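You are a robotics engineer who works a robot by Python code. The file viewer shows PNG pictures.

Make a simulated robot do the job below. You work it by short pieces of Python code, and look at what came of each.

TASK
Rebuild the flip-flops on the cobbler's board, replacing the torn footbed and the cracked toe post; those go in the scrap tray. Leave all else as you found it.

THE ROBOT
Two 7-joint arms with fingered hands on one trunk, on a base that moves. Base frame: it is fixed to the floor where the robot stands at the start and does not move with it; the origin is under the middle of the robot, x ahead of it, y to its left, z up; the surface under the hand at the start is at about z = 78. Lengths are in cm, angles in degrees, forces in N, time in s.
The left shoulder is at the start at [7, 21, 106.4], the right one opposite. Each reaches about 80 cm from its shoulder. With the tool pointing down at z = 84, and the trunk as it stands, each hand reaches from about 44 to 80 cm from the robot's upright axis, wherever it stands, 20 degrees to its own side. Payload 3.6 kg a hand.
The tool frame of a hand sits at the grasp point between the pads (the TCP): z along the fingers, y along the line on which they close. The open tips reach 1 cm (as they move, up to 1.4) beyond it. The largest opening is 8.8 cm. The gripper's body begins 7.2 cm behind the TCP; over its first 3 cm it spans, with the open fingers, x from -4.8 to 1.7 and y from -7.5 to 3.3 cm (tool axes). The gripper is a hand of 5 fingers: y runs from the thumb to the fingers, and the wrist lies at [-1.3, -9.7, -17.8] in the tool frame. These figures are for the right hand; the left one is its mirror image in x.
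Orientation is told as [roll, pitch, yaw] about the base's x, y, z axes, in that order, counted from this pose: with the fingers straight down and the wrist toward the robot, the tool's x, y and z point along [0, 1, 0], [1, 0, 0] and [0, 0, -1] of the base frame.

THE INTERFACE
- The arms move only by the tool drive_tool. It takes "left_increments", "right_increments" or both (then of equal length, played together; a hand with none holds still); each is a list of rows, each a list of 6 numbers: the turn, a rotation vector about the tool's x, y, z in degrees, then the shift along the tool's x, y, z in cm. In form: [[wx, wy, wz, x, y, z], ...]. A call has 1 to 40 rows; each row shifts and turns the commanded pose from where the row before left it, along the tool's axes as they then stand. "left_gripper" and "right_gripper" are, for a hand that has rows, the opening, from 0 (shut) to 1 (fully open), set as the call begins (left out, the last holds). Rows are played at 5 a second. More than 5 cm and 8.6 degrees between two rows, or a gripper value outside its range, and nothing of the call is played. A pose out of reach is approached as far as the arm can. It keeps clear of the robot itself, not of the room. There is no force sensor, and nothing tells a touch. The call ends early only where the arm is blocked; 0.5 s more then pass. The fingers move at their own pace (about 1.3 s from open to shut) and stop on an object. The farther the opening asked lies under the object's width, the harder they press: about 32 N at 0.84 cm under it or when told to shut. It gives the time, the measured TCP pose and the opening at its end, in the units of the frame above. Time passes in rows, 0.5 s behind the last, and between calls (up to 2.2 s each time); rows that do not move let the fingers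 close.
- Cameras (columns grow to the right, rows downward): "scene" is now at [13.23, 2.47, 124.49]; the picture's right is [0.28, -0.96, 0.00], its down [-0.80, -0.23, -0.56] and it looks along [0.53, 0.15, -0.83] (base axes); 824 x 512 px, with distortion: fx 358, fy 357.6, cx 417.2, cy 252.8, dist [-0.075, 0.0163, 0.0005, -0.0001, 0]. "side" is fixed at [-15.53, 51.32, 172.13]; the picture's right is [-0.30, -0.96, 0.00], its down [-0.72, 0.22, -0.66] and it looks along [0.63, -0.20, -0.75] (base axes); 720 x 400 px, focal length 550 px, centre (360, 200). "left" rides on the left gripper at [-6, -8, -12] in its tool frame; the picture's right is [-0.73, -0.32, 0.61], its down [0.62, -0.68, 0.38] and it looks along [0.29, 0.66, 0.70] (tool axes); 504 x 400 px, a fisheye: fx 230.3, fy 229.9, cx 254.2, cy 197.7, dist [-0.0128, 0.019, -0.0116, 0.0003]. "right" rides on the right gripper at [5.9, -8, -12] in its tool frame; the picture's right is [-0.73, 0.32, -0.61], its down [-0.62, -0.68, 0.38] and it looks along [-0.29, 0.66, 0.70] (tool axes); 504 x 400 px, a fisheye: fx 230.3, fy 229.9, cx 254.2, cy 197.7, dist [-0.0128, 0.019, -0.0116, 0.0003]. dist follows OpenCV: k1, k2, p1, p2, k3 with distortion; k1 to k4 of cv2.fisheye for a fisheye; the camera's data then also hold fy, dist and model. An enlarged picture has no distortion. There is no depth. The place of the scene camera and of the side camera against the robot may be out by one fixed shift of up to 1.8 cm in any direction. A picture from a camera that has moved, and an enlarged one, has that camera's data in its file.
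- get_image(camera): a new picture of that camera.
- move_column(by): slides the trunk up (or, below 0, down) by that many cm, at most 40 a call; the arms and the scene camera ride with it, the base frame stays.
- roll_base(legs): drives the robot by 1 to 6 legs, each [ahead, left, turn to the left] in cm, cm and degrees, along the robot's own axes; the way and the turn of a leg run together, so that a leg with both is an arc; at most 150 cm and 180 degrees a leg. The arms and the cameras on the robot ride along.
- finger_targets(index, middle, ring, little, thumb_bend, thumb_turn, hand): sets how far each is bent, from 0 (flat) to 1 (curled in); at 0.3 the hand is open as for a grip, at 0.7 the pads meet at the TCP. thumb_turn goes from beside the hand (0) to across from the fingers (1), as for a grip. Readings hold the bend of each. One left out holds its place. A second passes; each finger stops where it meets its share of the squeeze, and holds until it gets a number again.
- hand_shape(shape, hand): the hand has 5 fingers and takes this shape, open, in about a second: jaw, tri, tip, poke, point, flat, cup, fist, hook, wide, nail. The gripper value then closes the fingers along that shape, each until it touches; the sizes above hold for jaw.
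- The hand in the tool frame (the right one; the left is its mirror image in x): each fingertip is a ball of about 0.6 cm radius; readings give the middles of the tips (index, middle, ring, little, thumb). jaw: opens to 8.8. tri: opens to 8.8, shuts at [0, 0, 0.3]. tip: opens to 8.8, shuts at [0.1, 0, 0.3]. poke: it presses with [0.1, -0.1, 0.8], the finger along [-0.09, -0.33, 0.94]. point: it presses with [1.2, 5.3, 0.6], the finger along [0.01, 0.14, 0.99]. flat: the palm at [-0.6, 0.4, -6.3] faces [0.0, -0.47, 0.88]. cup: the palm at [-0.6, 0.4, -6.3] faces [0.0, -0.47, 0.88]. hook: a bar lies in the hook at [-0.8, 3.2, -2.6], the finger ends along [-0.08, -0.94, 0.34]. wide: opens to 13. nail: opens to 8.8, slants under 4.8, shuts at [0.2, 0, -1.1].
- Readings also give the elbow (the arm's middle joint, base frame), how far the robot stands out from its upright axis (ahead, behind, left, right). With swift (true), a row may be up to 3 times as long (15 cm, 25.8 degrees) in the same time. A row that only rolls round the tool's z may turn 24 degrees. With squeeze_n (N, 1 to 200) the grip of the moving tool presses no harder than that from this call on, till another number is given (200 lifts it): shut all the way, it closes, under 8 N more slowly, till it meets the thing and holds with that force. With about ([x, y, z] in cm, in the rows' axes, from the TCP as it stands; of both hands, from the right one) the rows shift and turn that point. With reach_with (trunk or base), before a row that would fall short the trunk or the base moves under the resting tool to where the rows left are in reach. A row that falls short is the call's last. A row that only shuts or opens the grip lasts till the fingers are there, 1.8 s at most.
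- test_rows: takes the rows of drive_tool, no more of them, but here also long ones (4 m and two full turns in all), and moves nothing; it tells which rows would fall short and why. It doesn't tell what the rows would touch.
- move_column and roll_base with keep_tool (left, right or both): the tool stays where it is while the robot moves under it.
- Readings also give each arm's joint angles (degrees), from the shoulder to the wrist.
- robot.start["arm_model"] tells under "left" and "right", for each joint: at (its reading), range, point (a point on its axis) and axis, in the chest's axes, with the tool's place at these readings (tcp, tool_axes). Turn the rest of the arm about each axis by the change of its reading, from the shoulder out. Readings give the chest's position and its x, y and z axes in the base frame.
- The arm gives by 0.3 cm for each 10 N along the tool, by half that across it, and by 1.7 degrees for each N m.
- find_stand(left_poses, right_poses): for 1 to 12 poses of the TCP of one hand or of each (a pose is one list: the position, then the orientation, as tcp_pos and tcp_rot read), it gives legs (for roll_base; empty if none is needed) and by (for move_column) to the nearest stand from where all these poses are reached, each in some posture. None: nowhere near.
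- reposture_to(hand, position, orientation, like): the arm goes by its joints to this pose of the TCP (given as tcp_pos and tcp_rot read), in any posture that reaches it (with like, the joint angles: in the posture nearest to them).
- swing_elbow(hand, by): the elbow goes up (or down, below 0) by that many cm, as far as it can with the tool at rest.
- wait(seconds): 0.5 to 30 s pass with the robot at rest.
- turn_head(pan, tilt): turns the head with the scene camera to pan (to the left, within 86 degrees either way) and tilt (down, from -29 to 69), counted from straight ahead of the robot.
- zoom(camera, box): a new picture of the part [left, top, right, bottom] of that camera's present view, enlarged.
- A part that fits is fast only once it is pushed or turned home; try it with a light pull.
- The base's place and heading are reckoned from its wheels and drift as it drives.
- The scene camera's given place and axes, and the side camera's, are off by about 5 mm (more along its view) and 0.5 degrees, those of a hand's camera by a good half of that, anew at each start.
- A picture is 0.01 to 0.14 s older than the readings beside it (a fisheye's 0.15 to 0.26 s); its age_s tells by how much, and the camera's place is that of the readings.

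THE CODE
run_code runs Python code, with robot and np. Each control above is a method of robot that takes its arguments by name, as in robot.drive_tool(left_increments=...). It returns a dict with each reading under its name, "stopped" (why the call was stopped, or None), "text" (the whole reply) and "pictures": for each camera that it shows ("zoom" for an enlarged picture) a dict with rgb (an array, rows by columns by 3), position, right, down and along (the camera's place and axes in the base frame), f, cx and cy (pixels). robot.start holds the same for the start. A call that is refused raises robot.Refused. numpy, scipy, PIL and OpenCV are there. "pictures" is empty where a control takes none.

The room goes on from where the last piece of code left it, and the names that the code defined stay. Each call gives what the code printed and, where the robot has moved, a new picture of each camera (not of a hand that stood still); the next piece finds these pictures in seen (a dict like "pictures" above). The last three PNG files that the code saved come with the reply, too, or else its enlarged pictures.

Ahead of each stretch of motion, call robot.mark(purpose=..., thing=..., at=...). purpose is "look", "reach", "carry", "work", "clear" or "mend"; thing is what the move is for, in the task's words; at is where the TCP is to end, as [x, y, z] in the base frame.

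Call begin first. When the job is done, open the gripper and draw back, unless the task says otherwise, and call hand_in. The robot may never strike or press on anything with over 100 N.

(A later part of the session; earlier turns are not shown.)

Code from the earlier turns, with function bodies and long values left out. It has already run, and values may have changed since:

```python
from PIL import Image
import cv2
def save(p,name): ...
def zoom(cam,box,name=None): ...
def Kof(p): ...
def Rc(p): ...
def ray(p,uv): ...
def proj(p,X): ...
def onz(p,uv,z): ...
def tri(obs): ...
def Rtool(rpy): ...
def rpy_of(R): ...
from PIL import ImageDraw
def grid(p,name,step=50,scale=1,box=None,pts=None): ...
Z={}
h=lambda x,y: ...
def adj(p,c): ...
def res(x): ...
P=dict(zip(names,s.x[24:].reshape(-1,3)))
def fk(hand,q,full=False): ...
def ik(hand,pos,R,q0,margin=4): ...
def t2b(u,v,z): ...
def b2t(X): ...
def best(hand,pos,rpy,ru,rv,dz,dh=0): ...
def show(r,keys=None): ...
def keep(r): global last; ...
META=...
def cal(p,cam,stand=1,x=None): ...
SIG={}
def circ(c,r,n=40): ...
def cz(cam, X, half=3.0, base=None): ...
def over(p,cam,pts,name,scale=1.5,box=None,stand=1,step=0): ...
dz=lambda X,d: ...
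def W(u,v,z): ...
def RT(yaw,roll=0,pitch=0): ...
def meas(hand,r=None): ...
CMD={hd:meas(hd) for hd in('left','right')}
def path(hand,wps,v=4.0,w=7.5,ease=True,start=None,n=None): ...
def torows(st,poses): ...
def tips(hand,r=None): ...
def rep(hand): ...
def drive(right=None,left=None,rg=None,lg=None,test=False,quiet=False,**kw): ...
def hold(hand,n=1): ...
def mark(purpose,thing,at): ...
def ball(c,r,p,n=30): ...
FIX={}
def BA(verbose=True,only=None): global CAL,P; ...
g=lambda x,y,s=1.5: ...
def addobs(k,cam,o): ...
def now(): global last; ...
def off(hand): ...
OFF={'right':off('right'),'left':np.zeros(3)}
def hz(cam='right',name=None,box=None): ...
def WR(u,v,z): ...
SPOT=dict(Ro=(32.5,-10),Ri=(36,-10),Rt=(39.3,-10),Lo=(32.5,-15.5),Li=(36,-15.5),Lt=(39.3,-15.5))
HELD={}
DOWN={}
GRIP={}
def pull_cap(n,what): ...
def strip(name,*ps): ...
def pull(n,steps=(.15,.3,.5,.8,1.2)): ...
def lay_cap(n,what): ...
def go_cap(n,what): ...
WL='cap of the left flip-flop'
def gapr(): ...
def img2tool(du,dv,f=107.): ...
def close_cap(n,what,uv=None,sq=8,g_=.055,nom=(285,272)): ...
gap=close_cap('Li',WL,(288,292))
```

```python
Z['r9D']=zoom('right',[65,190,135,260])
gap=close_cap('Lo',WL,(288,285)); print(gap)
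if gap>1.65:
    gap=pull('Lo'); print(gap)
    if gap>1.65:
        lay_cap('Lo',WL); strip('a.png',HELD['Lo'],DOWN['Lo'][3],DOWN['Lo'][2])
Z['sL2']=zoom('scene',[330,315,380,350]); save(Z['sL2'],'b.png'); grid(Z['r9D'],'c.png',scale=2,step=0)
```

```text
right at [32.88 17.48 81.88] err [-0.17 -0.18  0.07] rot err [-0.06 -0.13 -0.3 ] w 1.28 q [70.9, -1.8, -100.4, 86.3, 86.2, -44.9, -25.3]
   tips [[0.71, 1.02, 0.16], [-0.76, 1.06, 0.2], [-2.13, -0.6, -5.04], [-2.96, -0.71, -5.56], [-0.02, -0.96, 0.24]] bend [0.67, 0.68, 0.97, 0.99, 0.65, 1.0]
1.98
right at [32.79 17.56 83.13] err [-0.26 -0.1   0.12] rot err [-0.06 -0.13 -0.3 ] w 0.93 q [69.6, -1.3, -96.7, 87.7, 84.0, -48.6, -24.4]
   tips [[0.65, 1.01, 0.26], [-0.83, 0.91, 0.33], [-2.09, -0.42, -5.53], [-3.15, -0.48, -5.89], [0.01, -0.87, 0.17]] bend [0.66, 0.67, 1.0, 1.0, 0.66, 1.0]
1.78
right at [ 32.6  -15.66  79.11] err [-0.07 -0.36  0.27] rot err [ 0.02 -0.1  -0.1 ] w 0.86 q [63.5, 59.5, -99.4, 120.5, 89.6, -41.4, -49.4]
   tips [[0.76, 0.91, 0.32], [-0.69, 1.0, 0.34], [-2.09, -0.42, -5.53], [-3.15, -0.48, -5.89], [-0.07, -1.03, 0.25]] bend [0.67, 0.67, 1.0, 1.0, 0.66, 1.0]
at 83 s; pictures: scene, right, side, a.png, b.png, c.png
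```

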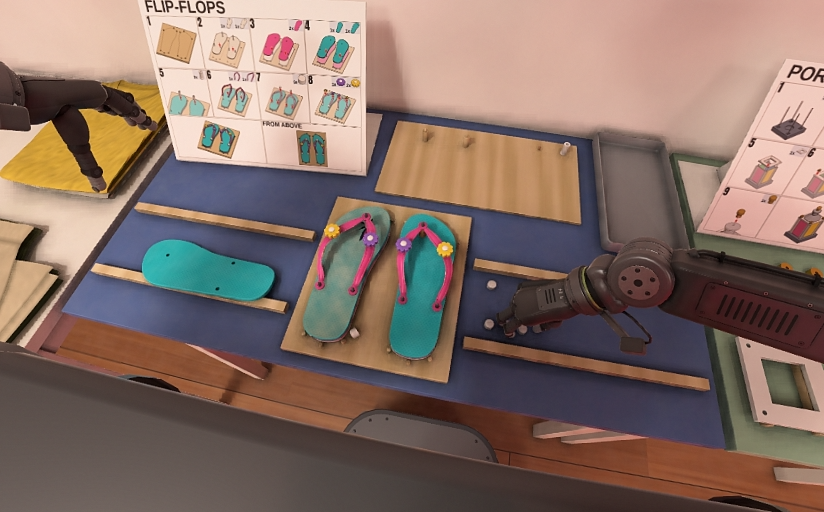

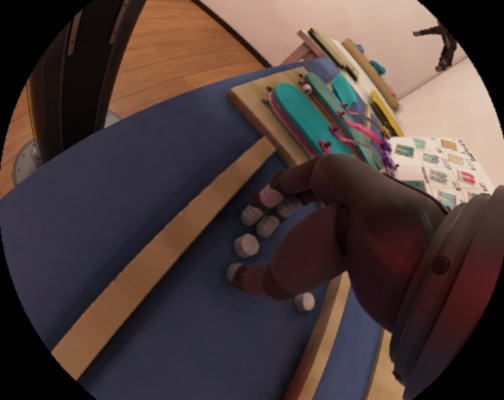

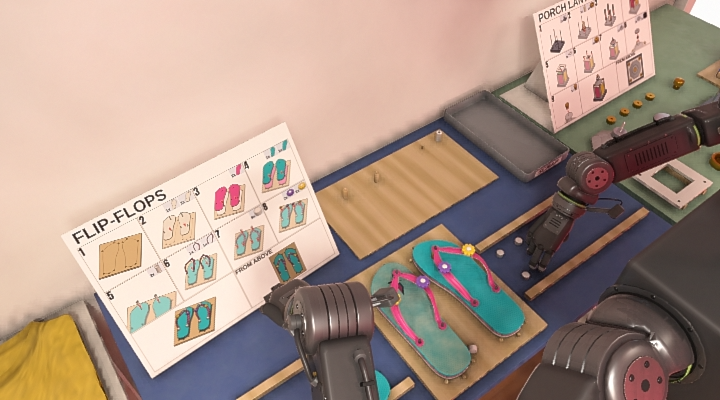

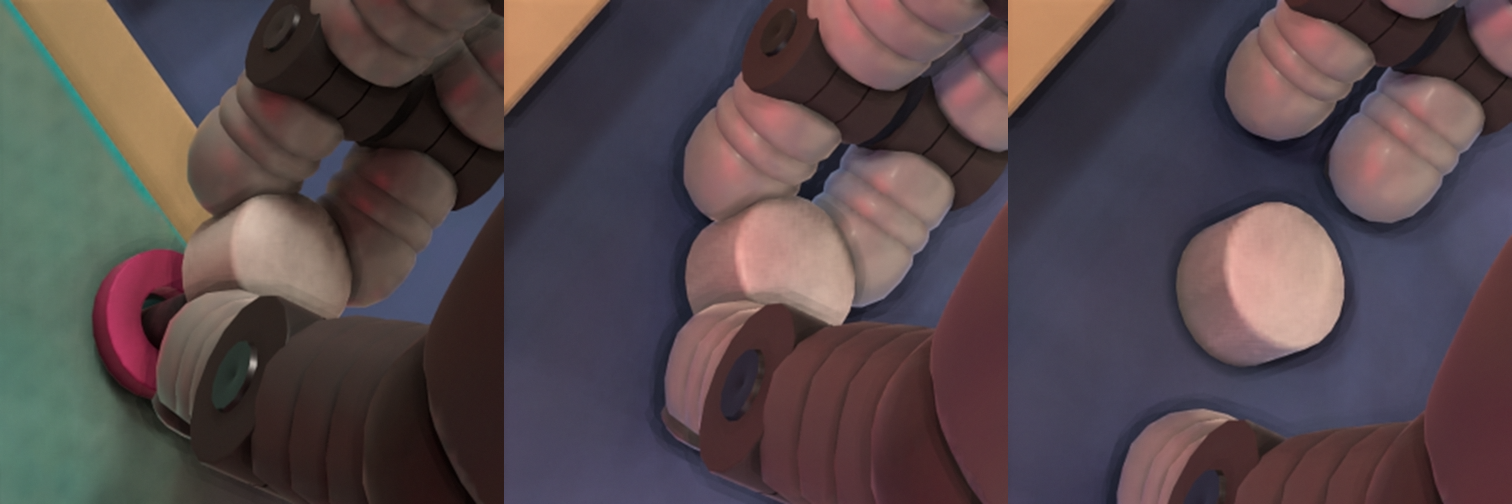

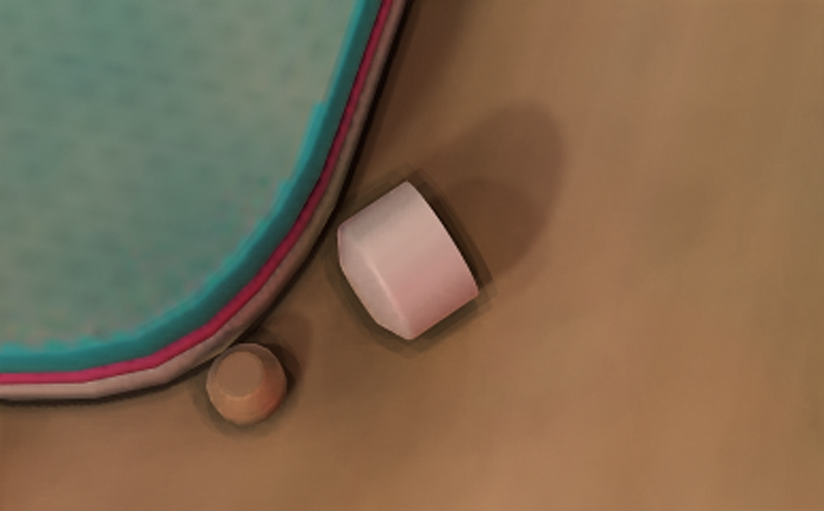

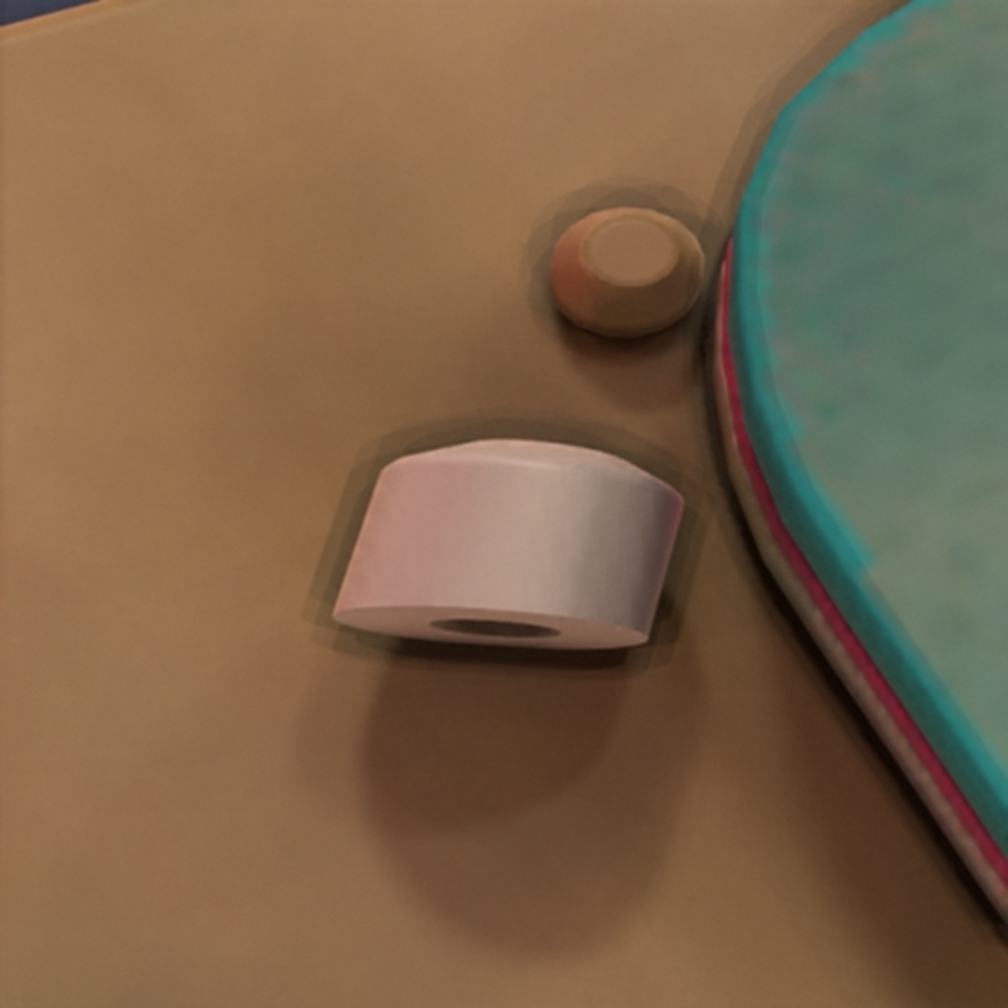

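```python
addobs('r8C','right',dict(cB=h(491,627),cT=h(488,491),peg=h(486,266)))
addobs('r9D','right',dict(cB=h(493,626),cT=h(532,482),peg=h(630,252)))
addobs('sL2','scene',dict(cB=(443,237),cT=(373,284),peg=(240,376)))
addobs('rLt','right',dict(Lt=(284,283))); addobs('rLi','right',dict(Li=(288,292))); addobs('rLo','right',dict(Lo=(293,287)))
addobs('r7D','right',dict(ho=h(631,623),hi=h(827,759),ht=h(856,588)))
addobs('r7C','right',dict(Ly=h(665,282),Lp=h(615,723),Lt=h(891,590)))
addobs('r9C','right',dict(ho=h(534,538)))
for k in('rLt','rLi','rLo','sL2','r8C','r9D'): SIG[k]=2
BA(only=['Ro','Ri','Rt','Lt','Li','Lo','cB','cT','peg','hi','ho','ht','bNL'])
ax=b2t(P['cB']-P['cT']); print(ax,np.linalg.norm(ax),np.degrees(np.arctan2(ax[1],ax[0])))
sc=cal(Z['sL2'],'scene')
for uv in[(375,0),(345,100),(325,180),(290,240),(240,305),(180,345),(100,368),(0,372)]: print(b2t(onz(sc,uv,80.75)))
```

```text
cost 112.84255000615474 673
[[-0.   -0.07  0.29  0.02  0.16  0.62]
 [ 0.76  0.06  0.46  0.1   0.22  0.11]
 [ 0.16 -0.21 -0.41 -0.09 -0.25  0.12]
 [-0.16 -0.27  0.3   0.17 -0.13  0.08]
 [-0.07 -0.95 -0.59  0.03  0.06  0.01]]
Li [32.85 11.94 82.09] [0.05 0.05 0.07]
Lo [32.77 17.44 82.06] [0.05 0.06 0.07]
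Lt [45.45 12.75 84.67] [0.05 0.05 0.07]
Ri [32.84  3.97 82.09] [0.04 0.04 0.07]
Ro [32.77 -1.51 82.12] [0.04 0.04 0.07]
Rt [45.49  3.15 84.68] [0.04 0.04 0.07]
bNL [22.2  20.84 79.13] [0.08 0.11 0.09]
cB [26.83  9.76 80.  ] [0.06 0.06 0.18]
cT [26.18 10.32 80.07] [0.06 0.06 0.17]
hi [34.5  34.57 79.2 ] [0.08 0.11 0.11]
ho [29.09 34.45 80.13] [0.08 0.1  0.1 ]
ht [33.6  47.17 79.34] [0.1  0.15 0.12]
i3 off [-0.03  0.02 -0.03]
m3 off [-0.    0.06  0.03]
peg [25.04 11.49 79.81] [0.07 0.07 0.16]
t3 off [-0.14  0.08  0.  ]
sA {'Li': [-2.6, -0.7]}
r6C {'pRo': [0.0, -2.0]}
[ 0.64 -0.56 -0.06] 0.8516746218518938 -40.90196468819448
[28.99 11.03 80.75]
[27.85 11.03 80.75]
[26.96 10.99 80.75]
[26.27 11.17 80.75]
[25.5  11.48 80.75]
[24.98 11.97 80.75]
[24.59 12.71 80.75]
[24.35 13.71 80.75]
at 83 s; pictures: none, as the robot has not moved
```

```python
cc=b2t((P['cB']+P['cT'])/2); cc[2]=79.88
p=b2t(CMD['right'][0]+OFF['right'])
mark('mend','dropped cap',W(cc[0],cc[1],80.3))
pp=path('right',[(WR(p[0],p[1],82),None),(WR(31,-9,86),RT(112)),(WR(cc[0],cc[1],84.5),RT(157))],v=3.8)
t=drive(right=pp+path('right',[(WR(cc[0],cc[1],80.3),None)],start=pp[-1]),test=True)
if 'every row' in t['text']:
    drive(right=pp)
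    r=keep(robot.hand_shape(shape='tip',hand='right')); rep('right')
    z=zoom('right',[170,180,310,320]); Z['r10']=z
    over(z,'right',[ball(W(*cc),.1,z),circ(P['peg'],.25)],'a.png',scale=2)
```

```text
every row is in reach
right fingertips at the last pose, as now bent (base frame): [[19.7, 17.4, 80.0], [19.8, 18.9, 80.0], [22.5, 20.1, 85.0], [22.7, 21.1, 85.7], [23.9, 17.9, 80.1]]
right at [26.44 10.03 84.59] err [-0.23 -0.2   0.25] rot err [-0.28  0.12 -0.  ] w 2.91 q [70.9, 1.5, -96.4, 94.4, 104.9, -69.5, -69.8]
   tips [[0.83, 2.03, 0.27], [-0.73, 2.01, 0.34], [-2.06, -0.57, -4.58], [-3.01, -0.67, -5.22], [0.05, -2.02, 0.23]] bend [0.57, 0.57, 0.95, 0.96, 0.57, 1.0]
right at [26.46 10.04 84.59] err [-0.22 -0.2   0.25] rot err [-0.32  0.03 -0.  ] w 8.14 q [70.9, 1.6, -96.4, 94.5, 104.8, -69.4, -69.7]
   tips [[0.0, 4.88, 0.14], [-0.66, -0.33, -3.75], [-2.06, -0.57, -4.58], [-3.01, -0.67, -5.22], [0.02, -4.99, 0.13]] bend [0.31, 0.91, 0.95, 0.96, 0.33, 0.97]
at 87 s; pictures: scene, right, side, a.png
```

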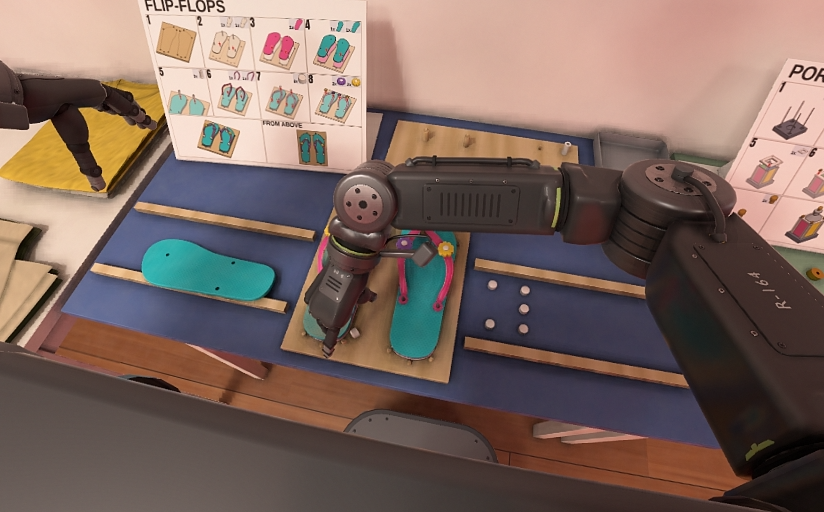

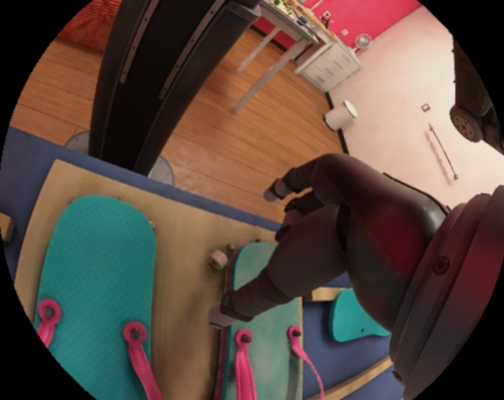

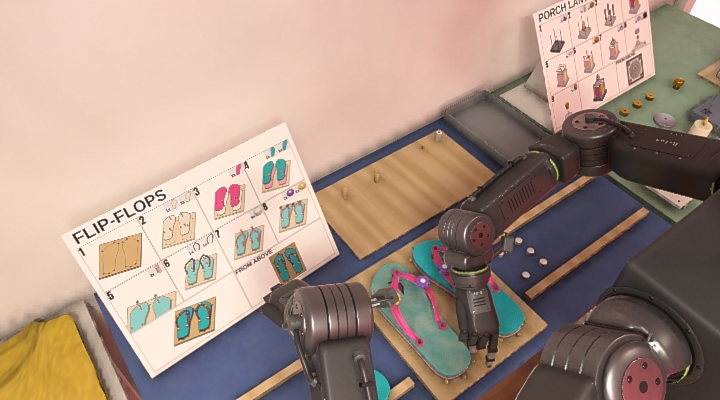

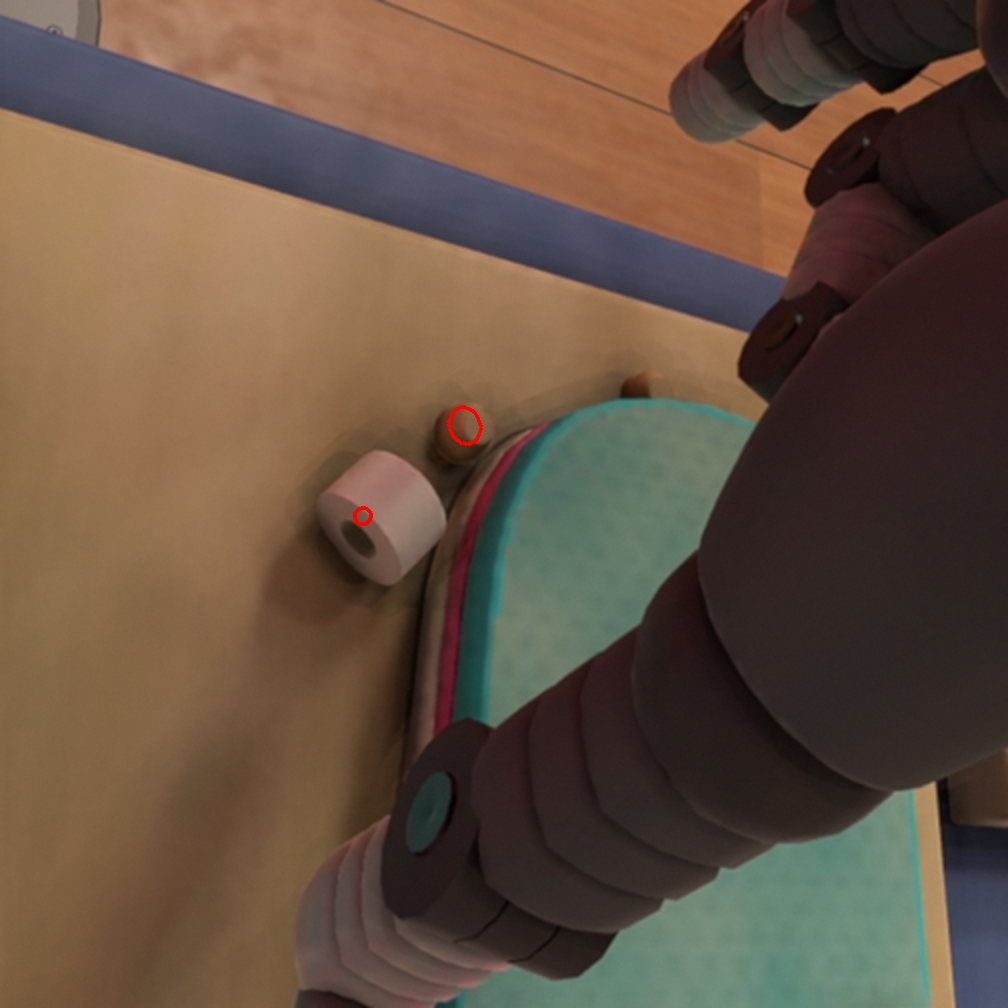

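```python
Z['r10B']=zoom('right',[105,300,315,400]); Z['r10C']=zoom('right',[25,280,160,360])
addobs('r10','right',dict(cB=h(358,539),cT=h(403,494),peg=h(477,420)))
FIX['cB']=(W(26.8,9.8,79.88),np.array([1,1,.04])); FIX['cT']=(W(26.2,10.3,79.88),np.array([1,1,.04]))
BA(only=['peg','Ro','Li'])
print(b2t(P['cB']),b2t(P['cT']))
grid(Z['r10B'],'b.png',scale=2,step=0)
```

```text
cost 121.48984196209881 691
[[-0.04 -0.06  0.3   0.04  0.18  0.63]
 [ 0.73  0.08  0.42  0.12  0.22  0.13]
 [ 0.16 -0.16 -0.38 -0.07 -0.26  0.13]
 [-0.18 -0.29  0.34  0.18 -0.09  0.08]
 [-0.06 -0.97 -0.6   0.02  0.06  0.01]]
Li [32.83 11.97 82.04] [0.05 0.05 0.07]
Ro [32.75 -1.49 82.07] [0.04 0.04 0.06]
cB off [-0.01  0.04 -0.  ]
cT off [-0.05  0.11  0.02]
i3 off [-0.05  0.03 -0.06]
m3 off [-0.03  0.07  0.  ]
peg [24.97 11.55 79.74] [0.06 0.05 0.06]
t3 off [-0.17  0.09 -0.02]
sA {'Li': [-2.6, -0.7]}
r6C {'pRo': [0.0, -2.0]}
r9D {'cT': [2.5, 0.7], 'peg': [-1.4, -2.5]}
[26.79  9.84 79.88] [26.15 10.41 79.9 ]
at 90 s; pictures: b.png
```

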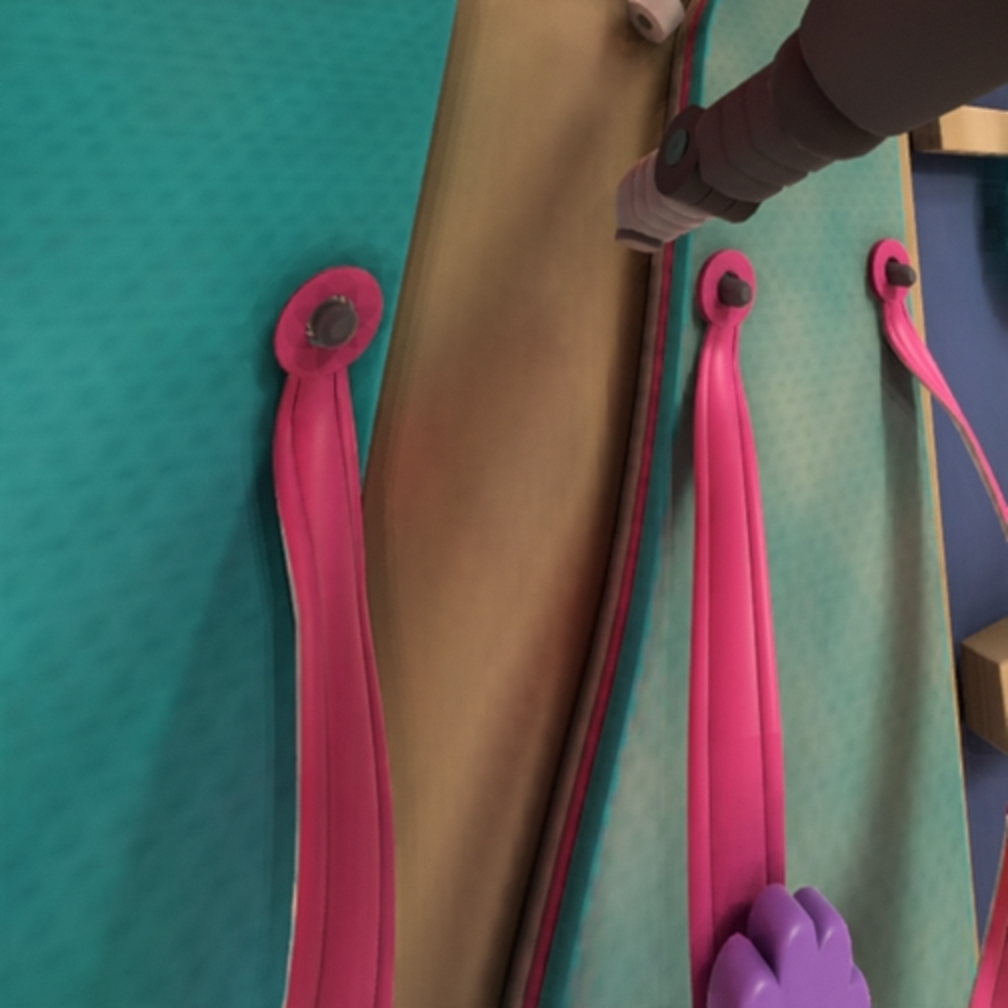

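```python
cc=np.array([26.45,10.12,79.88]); OFF['right']=t2b(-.2,-.2,.18)
r=drive(right=[(WR(cc[0],cc[1],z_),RT(157)) for z_ in(84.3,83.9,83.3,82.5,81.7,81.0,80.55,80.35)],rg=.225)
print(b2t(tips('right'))[[0,4]])
hz(name='a.png'); z=zoom('scene',[325,305,385,355]); save(z,'b.png')
```

```text
right at [26.57 10.05 80.37] err [-0.08 -0.27  0.2 ] rot err [-0.32  0.03 -0.  ] w 1.97 q [67.5, 0.6, -99.9, 89.9, 103.0, -66.8, -73.9]
   tips [[0.15, 1.48, 0.28], [-0.76, -0.26, -3.98], [-2.06, -0.57, -4.58], [-3.01, -0.67, -5.22], [0.03, -1.75, 0.22]] bend [0.61, 0.93, 0.95, 0.96, 0.61, 1.0]
[[25.15 10.49 80.09]
 [28.17  9.34 80.15]]
at 94 s; pictures: scene, right, side, a.png, b.png
```

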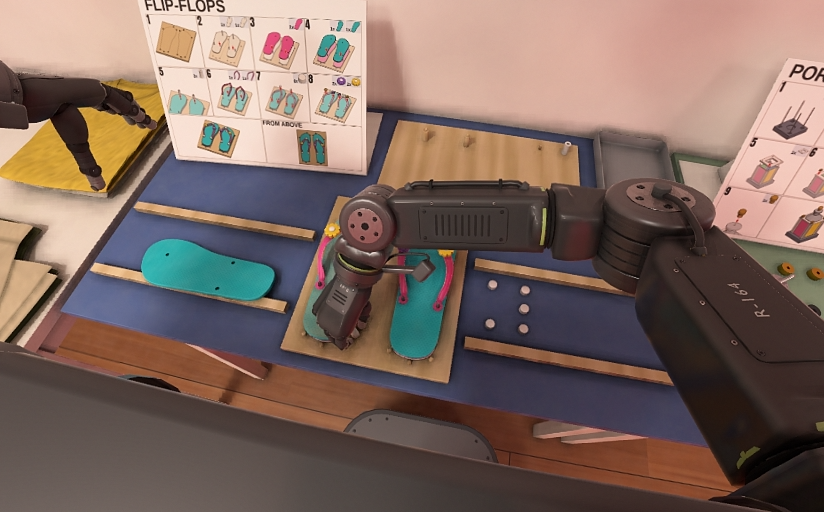

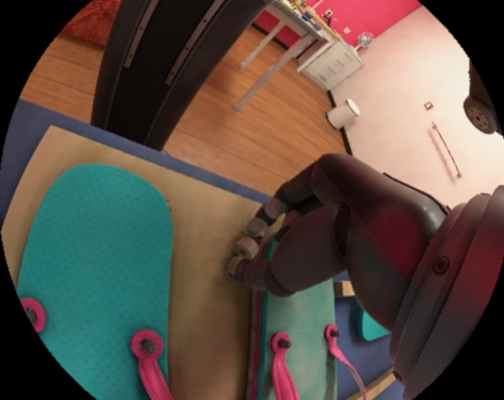

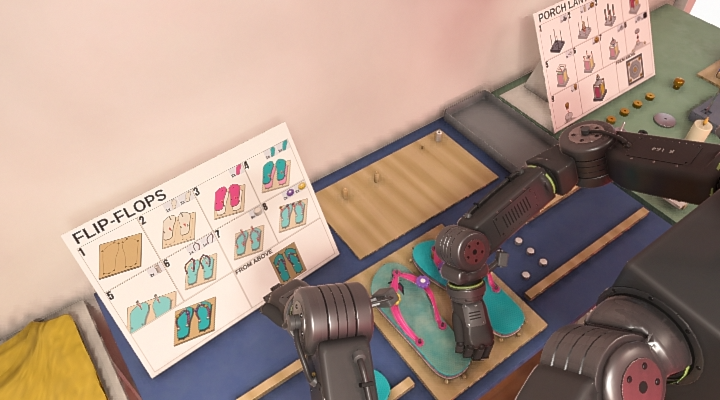

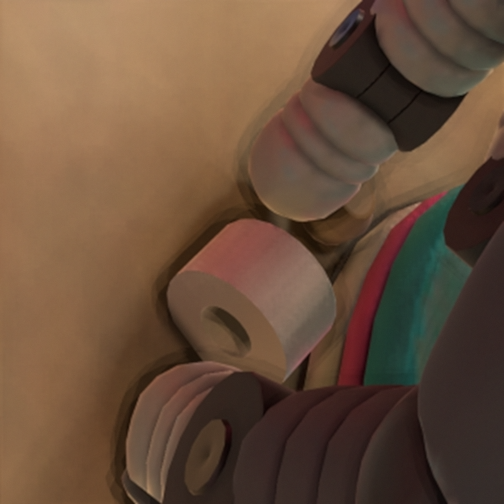

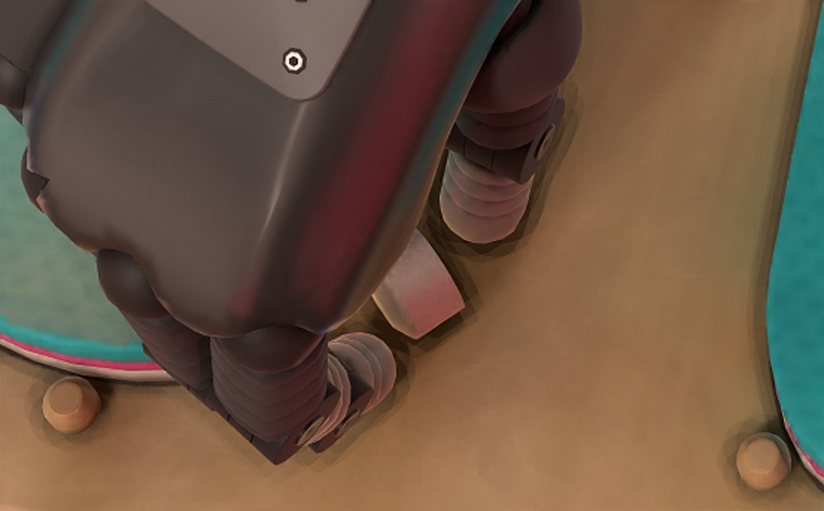

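```python
R_=RT(153); p_=WR(cc[0]-.17,cc[1]+.15,80.3)
r=drive(right=[(p_,R_)]*5,rg=.03,squeeze_n=5); a=hz()
if gapr() is not None:
    t=np.array(last['right_fingertips']); print(t[0,1]-t[4,1])
    if t[0,1]-t[4,1]>1.5:
        r=drive(right=[(p_+W(0,-.1,0)*k+[0,0,e],R_) for k,e in((.5,.3),(1,.8),(2,1.5))])
b=hz(); strip('a.png',a,b)
```

```text
right at [26.28 10.38 80.3 ] err [-0.2  -0.09  0.18] rot err [-0.09  0.27 -0.2 ] w 0.96 q [67.1, 1.7, -99.9, 91.7, 101.4, -64.1, -69.6]
   tips [[0.04, 0.79, 0.29], [-0.69, -0.32, -4.57], [-2.08, -0.59, -5.23], [-2.99, -0.7, -5.71], [0.01, -0.98, 0.23]] bend [0.68, 0.98, 0.99, 1.0, 0.65, 1.0]
1.77
right at [26.29 10.21 81.75] err [-0.19 -0.06  0.13] rot err [-0.13  0.18 -0.2 ] w 0.96 q [68.4, 2.4, -98.8, 93.7, 102.0, -65.0, -68.1]
   tips [[0.04, 0.79, 0.29], [-0.65, -0.18, -4.8], [-2.1, -0.41, -5.4], [-3.09, -0.49, -5.78], [0.01, -0.98, 0.23]] bend [0.68, 1.0, 1.0, 1.0, 0.65, 1.0]
at 96 s; pictures: scene, right, side, a.png
```

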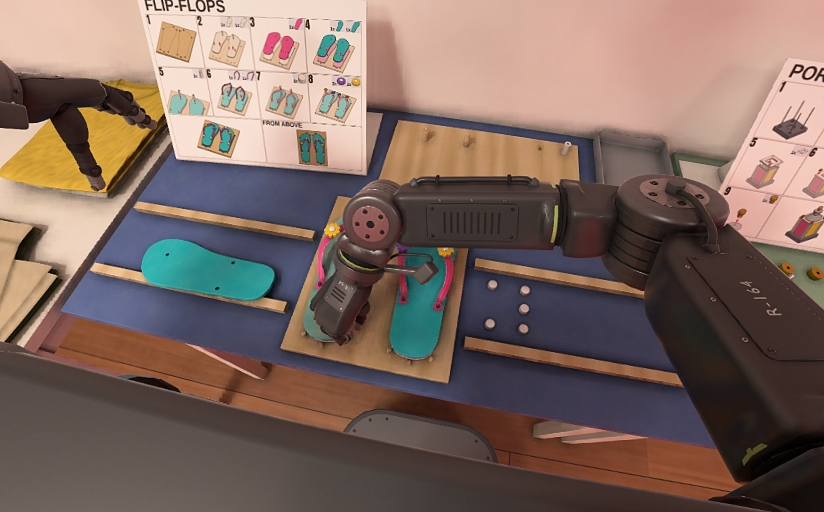

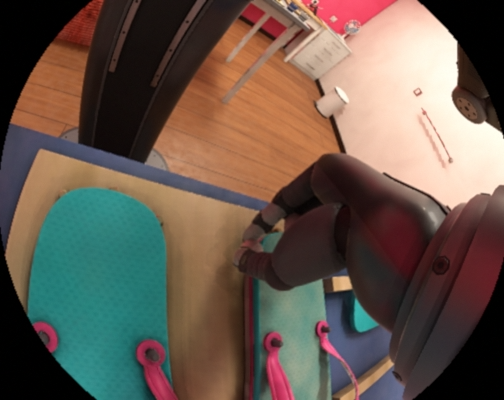

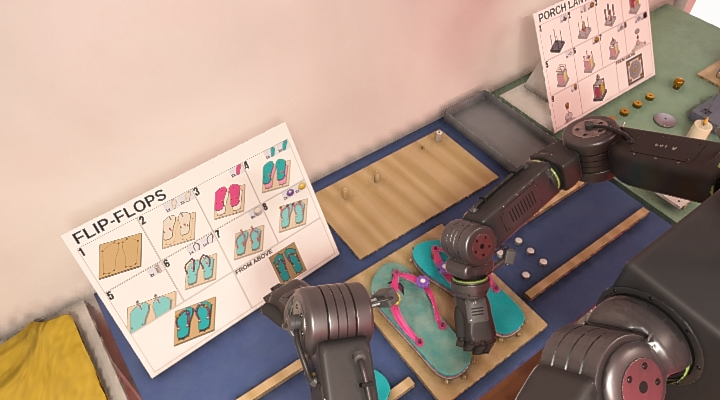

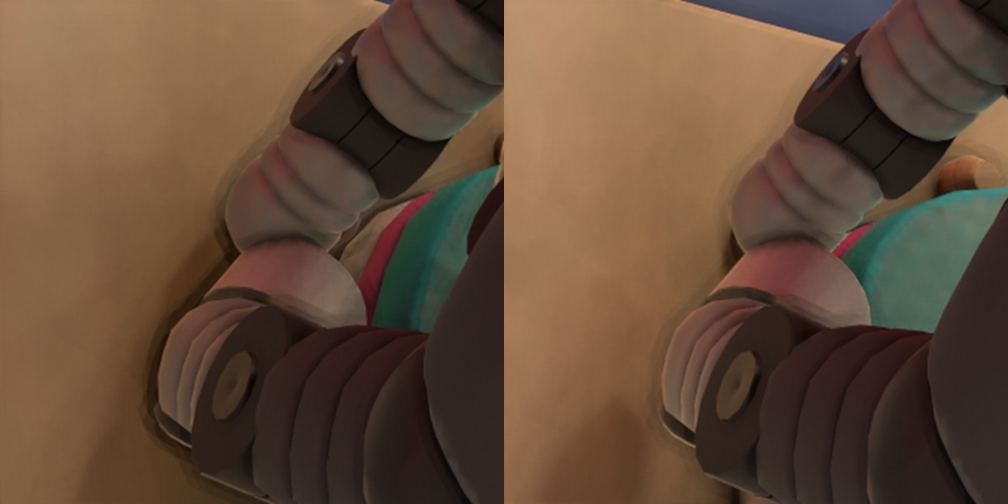

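```python
SPOT['Ri']=(35.5,-21.5); u,v=SPOT['Ri']
mark('mend','dropped cap',W(u,v,79.3))
pp=path('right',[(WR(26.8,9,84),None),(WR(31,-6,85.5),RT(125)),(WR(u,v+1,83),RT(100)),(WR(u,v,81),RT(100))],v=3.8)+[(WR(u,v,z_),RT(100)) for z_ in(80.0,79.5,79.3)]
r=drive(right=pp); a=hz()
t=np.array(last['right_fingertips'])
if t[0,1]-t[4,1]>1.5:
    r=drive(right=hold('right',1),rg=.3); Z['r11']=hz(); strip('a.png',a,Z['r11'])
    Z['s11']=cz('scene',W(u,v,79),3); save(Z['s11'],'b.png')
```

```text
right at [ 35.49 -21.46  79.18] err [-0.21 -0.16  0.06] rot err [-0.25  0.26 -0.1 ] w 0.96 q [63.1, 65.3, -95.4, 113.3, 103.2, -46.8, -67.1]
   tips [[0.04, 0.79, 0.29], [-0.65, -0.18, -4.8], [-2.1, -0.41, -5.4], [-3.09, -0.49, -5.78], [0.01, -0.98, 0.23]] bend [0.68, 1.0, 1.0, 1.0, 0.65, 1.0]
right at [ 35.49 -21.45  79.19] err [-0.21 -0.15  0.07] rot err [-0.25  0.26 -0.1 ] w 2.71 q [63.1, 65.3, -95.5, 113.3, 103.2, -46.8, -67.1]
   tips [[0.05, 1.92, 0.34], [-0.62, -0.27, -4.02], [-2.08, -0.46, -4.65], [-2.96, -0.74, -5.19], [0.05, -1.99, 0.17]] bend [0.58, 0.93, 0.96, 0.97, 0.57, 1.0]
at 101 s; pictures: scene, right, side, a.png, b.png
```

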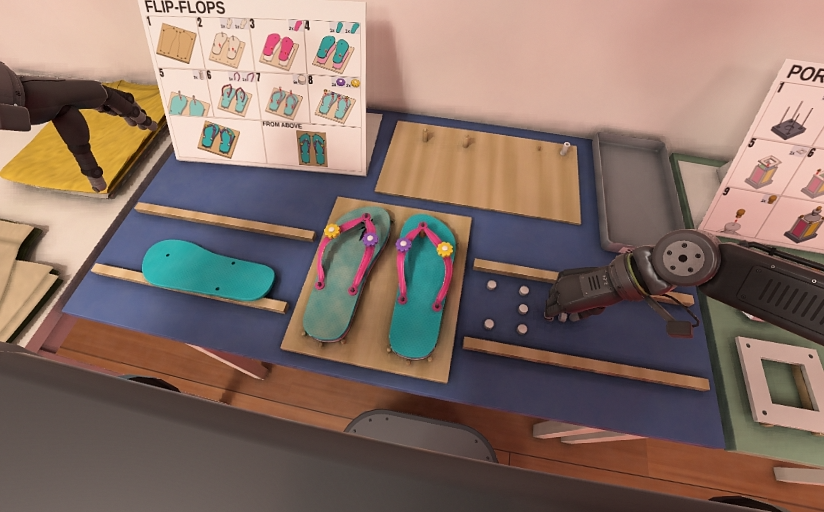

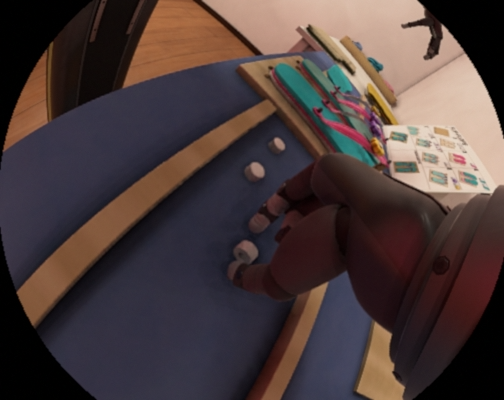

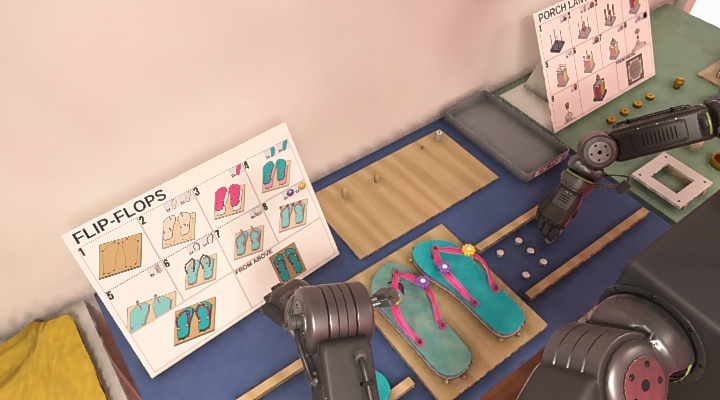

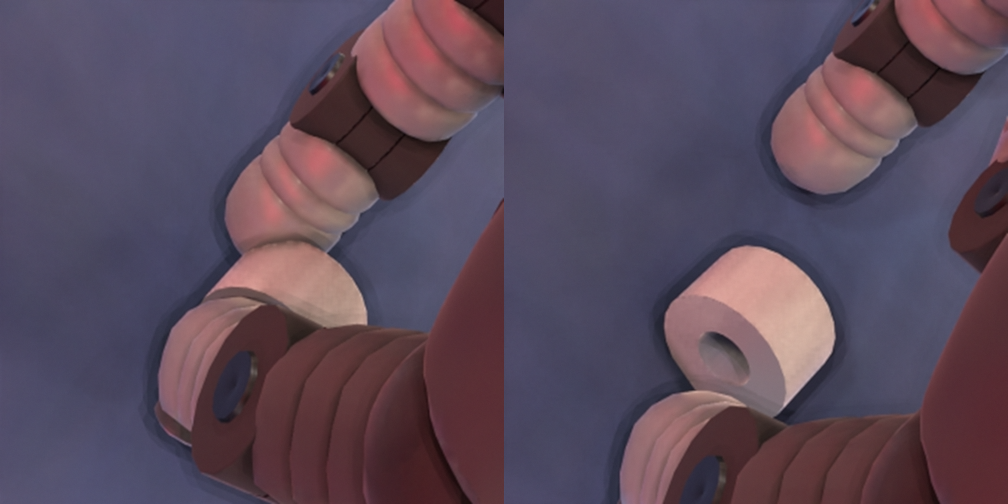

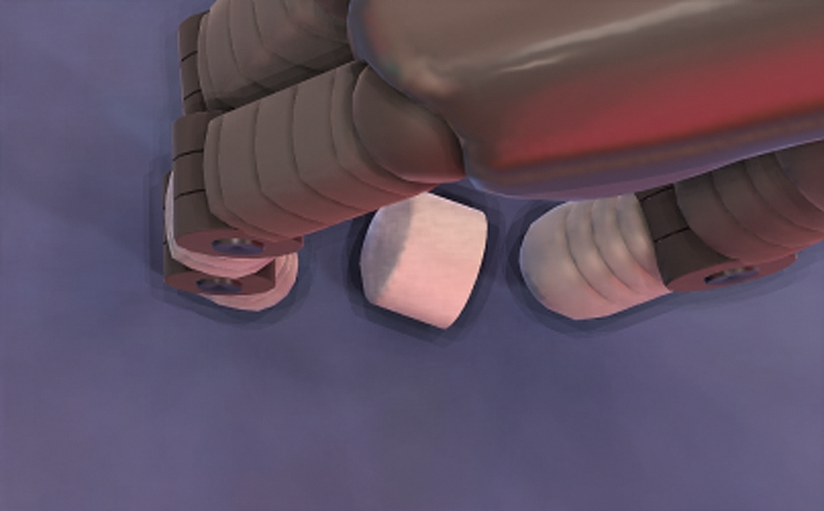

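```python
pr=cal(Z['r11'],'right'); ps=cal(Z['s11'],'scene')
B_,e1=tri([(pr,(221,358)),(ps,(466,270))]); T_,e2=tri([(pr,(272,303)),(ps,(390,245))])
print(b2t(B_),e1,b2t(T_),e2)
Bz=b2t(onz(pr,(221,358),78.85)); Tz=b2t(onz(pr,(272,303),78.85)); print(Bz,Tz,b2t(onz(ps,(466,270),78.85)),b2t(onz(ps,(390,245),78.85)))
print(b2t(tips('right'))[[0,4]])
```

```text
[ 35.61 -22.29  78.68] [0.04 0.04] [ 35.75 -21.43  78.68] [0.04 0.04]
[ 35.59 -22.38  78.85] [ 35.72 -21.54  78.85] [ 35.49 -22.22  78.85] [ 35.63 -21.36  78.85]
[[ 35.11 -19.57  78.84]
 [ 35.78 -23.42  79.03]]
at 101 s; pictures: none, as the robot has not moved
```

```python
i0=b2t(tips('right'))[0]; p0,R_=CMD['right']
piv=np.array([35.60,-22.32,78.03]); ad=np.array([.15,.99,0])
def ipose(X): return (p0+W(*(np.array(X)-i0)),R_)
ps_=[ipose(piv+ad*2.2+[0,0,1.3]),ipose(piv+ad*1.8+[0,0,1.36]),ipose(piv+ad*1.53+[0,0,1.36])]
for a_ in(48,56,65,75,85,96,104):
    ps_.append(ipose(piv+ad*2.0*np.cos(np.radians(a_))+[0,0,2.0*np.sin(np.radians(a_))]))
mark('mend','dropped cap',ps_[-1][0])
r=drive(right=ps_)
Z['r12']=zoom('right',[190,175,300,285]); save(Z['r12'],'a.png')
Z['s12']=cz('scene',W(35.5,-23,79),3); save(Z['s12'],'b.png')
```

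```text
right at [ 35.85 -24.82  80.33] err [-0.27 -0.29  0.08] rot err [-0.25  0.26 -0.1 ] w 2.71 q [63.0, 69.7, -93.2, 112.0, 108.0, -50.4, -73.5]
   tips [[0.05, 1.92, 0.34], [-0.62, -0.27, -4.02], [-2.06, -0.59, -4.68], [-3.17, -0.68, -5.15], [0.05, -1.99, 0.17]] bend [0.58, 0.93, 0.95, 0.96, 0.57, 1.0]
at 104 s; pictures: scene, right, side, a.png, b.png
```

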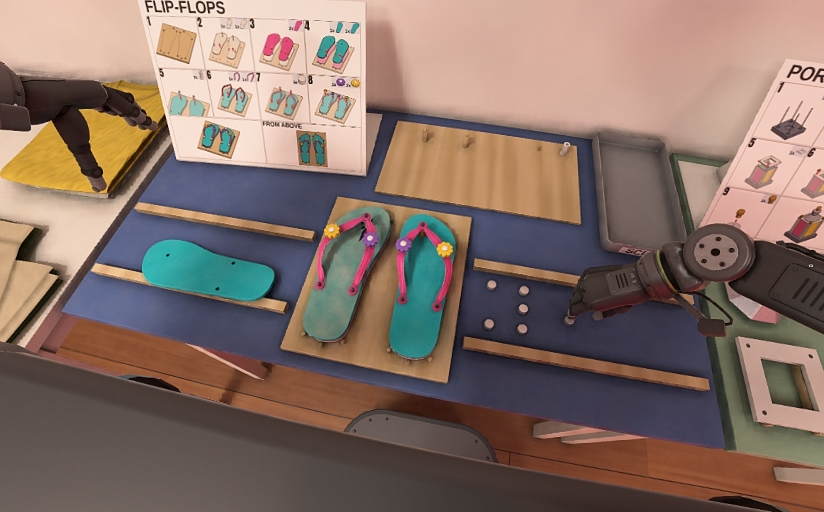

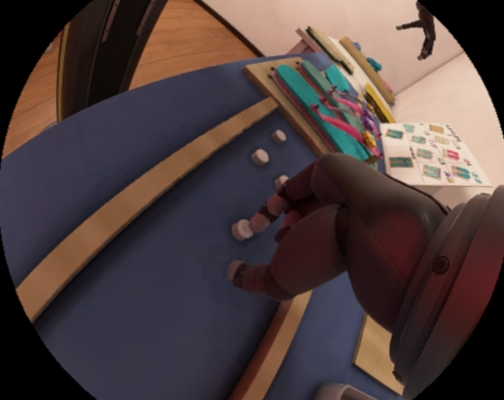

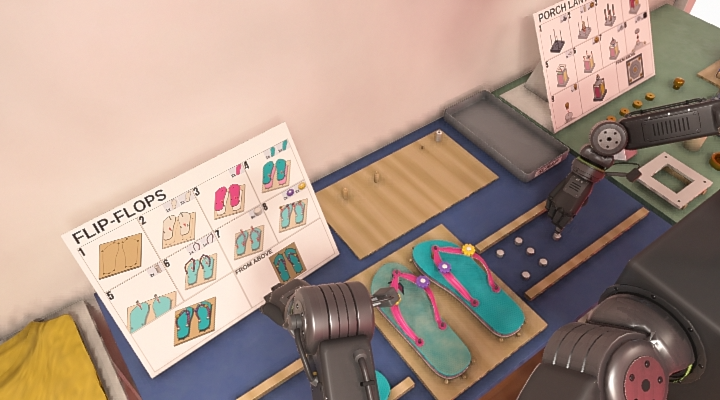

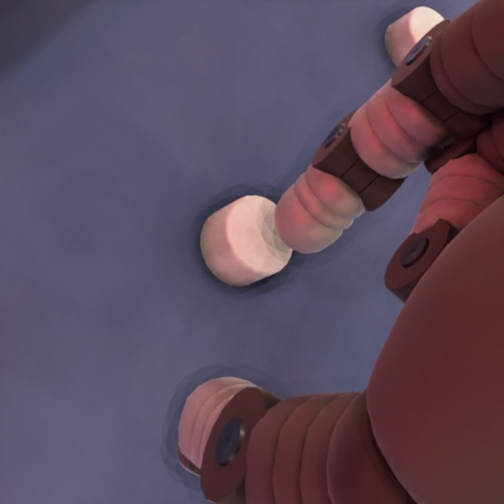

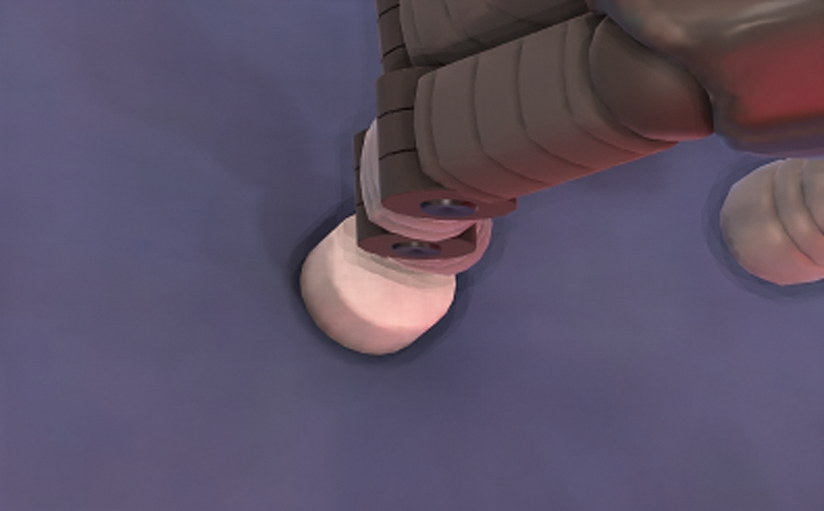

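```python
def pinkmask(p):
    im=p['rgb'].astype(float); r_,g_,b_=im[...,0],im[...,1],im[...,2]
    return ((r_>1.55*g_)&(b_>.98*g_)&(r_>1.35*b_)&(r_>70)).astype(np.float32)
META.update(l1=('left',0),l2=('left',0),r7B=('right',1),r8B=('right',1),r10B=('right',1),r9B=('right',1),d2A=('side',1))
views={'L':['sA','s2A','dA','l2','l2A','r6B','r7C','r10B'],'R':['sA','s2A','dA','lC','l2A','r2A','r6C','rRiB']}
VC=7.97
import matplotlib; matplotlib.use('Agg'); import matplotlib.pyplot as plt
us=[34.5,35.5,36.5,37.5,38.5,39.0,42.5,43.5]
fig,axs=plt.subplots(4,2,figsize=(16,14))
vv,zz=np.meshgrid(np.arange(9.5,19.5,.04),np.arange(81,86,.04))
from scipy.ndimage import map_coordinates
for ax_,u_ in zip(axs.ravel(),us):
    tot=0; cnt=0
    for side in 'LR':
        v_=vv if side=='L' else 2*VC-vv
        X=t2b(u_+0*vv,v_,zz).reshape(3,-1).T
        for k in views[side]:
            uv=proj(cal(Z[k],*META[k]),X); m=pinkmask(Z[k]); H,Wd=m.shape
            ins=(uv[:,0]>0)&(uv[:,0]<Wd-1)&(uv[:,1]>0)&(uv[:,1]<H-1)
            tot=tot+map_coordinates(m,[uv[:,1],uv[:,0]],order=1)*ins; cnt=cnt+ins
    ax_.imshow(((tot/cnt)**2).reshape(vv.shape),origin='lower',extent=[9.5,19.5,81,86],vmin=0,vmax=1,cmap='magma'); ax_.set_title('u=%.1f'%u_); ax_.set_xticks(np.arange(10,20)); ax_.grid(alpha=.3)
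plt.tight_layout(); plt.savefig('a.png',dpi=80); plt.close()
```

```text
Traceback (most recent call last):
  File "code45", line 8, in <module>
    import matplotlib; matplotlib.use('Agg'); import matplotlib.pyplot as plt
    ^^^^^^^^^^^^^^^^^
ModuleNotFoundError: No module named 'matplotlib'
at 104 s; pictures: none, as the robot has not moved
```

```python
from scipy.ndimage import map_coordinates
us=[34.5,35.5,36.5,37.5,38.5,39.0,42.5,43.5]
vv,zz=np.meshgrid(np.arange(9.5,19.5,.04),np.arange(81,86,.04))
MK={k:pinkmask(Z[k]) for s_ in views.values() for k in s_}
tiles=[]
for u_ in us:
    tot=0; cnt=0
    for side in 'LR':
        v_=vv if side=='L' else 2*VC-vv
        X=t2b(u_+0*vv,v_,zz).reshape(3,-1).T
        for k in views[side]:
            uv=proj(cal(Z[k],*META[k]),X); m=MK[k]; H,Wd=m.shape
            ins=(uv[:,0]>0)&(uv[:,0]<Wd-1)&(uv[:,1]>0)&(uv[:,1]<H-1)
            tot=tot+map_coordinates(m,[uv[:,1],uv[:,0]],order=1)*ins; cnt=cnt+ins
    a=((tot/cnt)**3).reshape(vv.shape)[::-1]
    im=Image.fromarray(cv2.applyColorMap((a*255).astype(np.uint8),cv2.COLORMAP_MAGMA)[...,::-1]).resize((750,375)); d=ImageDraw.Draw(im)
    for v_ in range(10,20): d.line([(v_-9.5)*75,0,(v_-9.5)*75,375],fill=(70,70,70)); d.text(((v_-9.5)*75+2,362),str(v_))
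    for z_ in range(82,86): d.line([0,(86-z_)*75,750,(86-z_)*75],fill=(70,70,70)); d.text((2,(86-z_)*75),str(z_))
    d.text((350,5),'u=%.1f'%u_); tiles.append(np.array(im))
Image.fromarray(np.vstack([np.hstack(tiles[i:i+2]) for i in range(0,8,2)])).save('a.png')
```

```text
at 104 s; pictures: a.png
```

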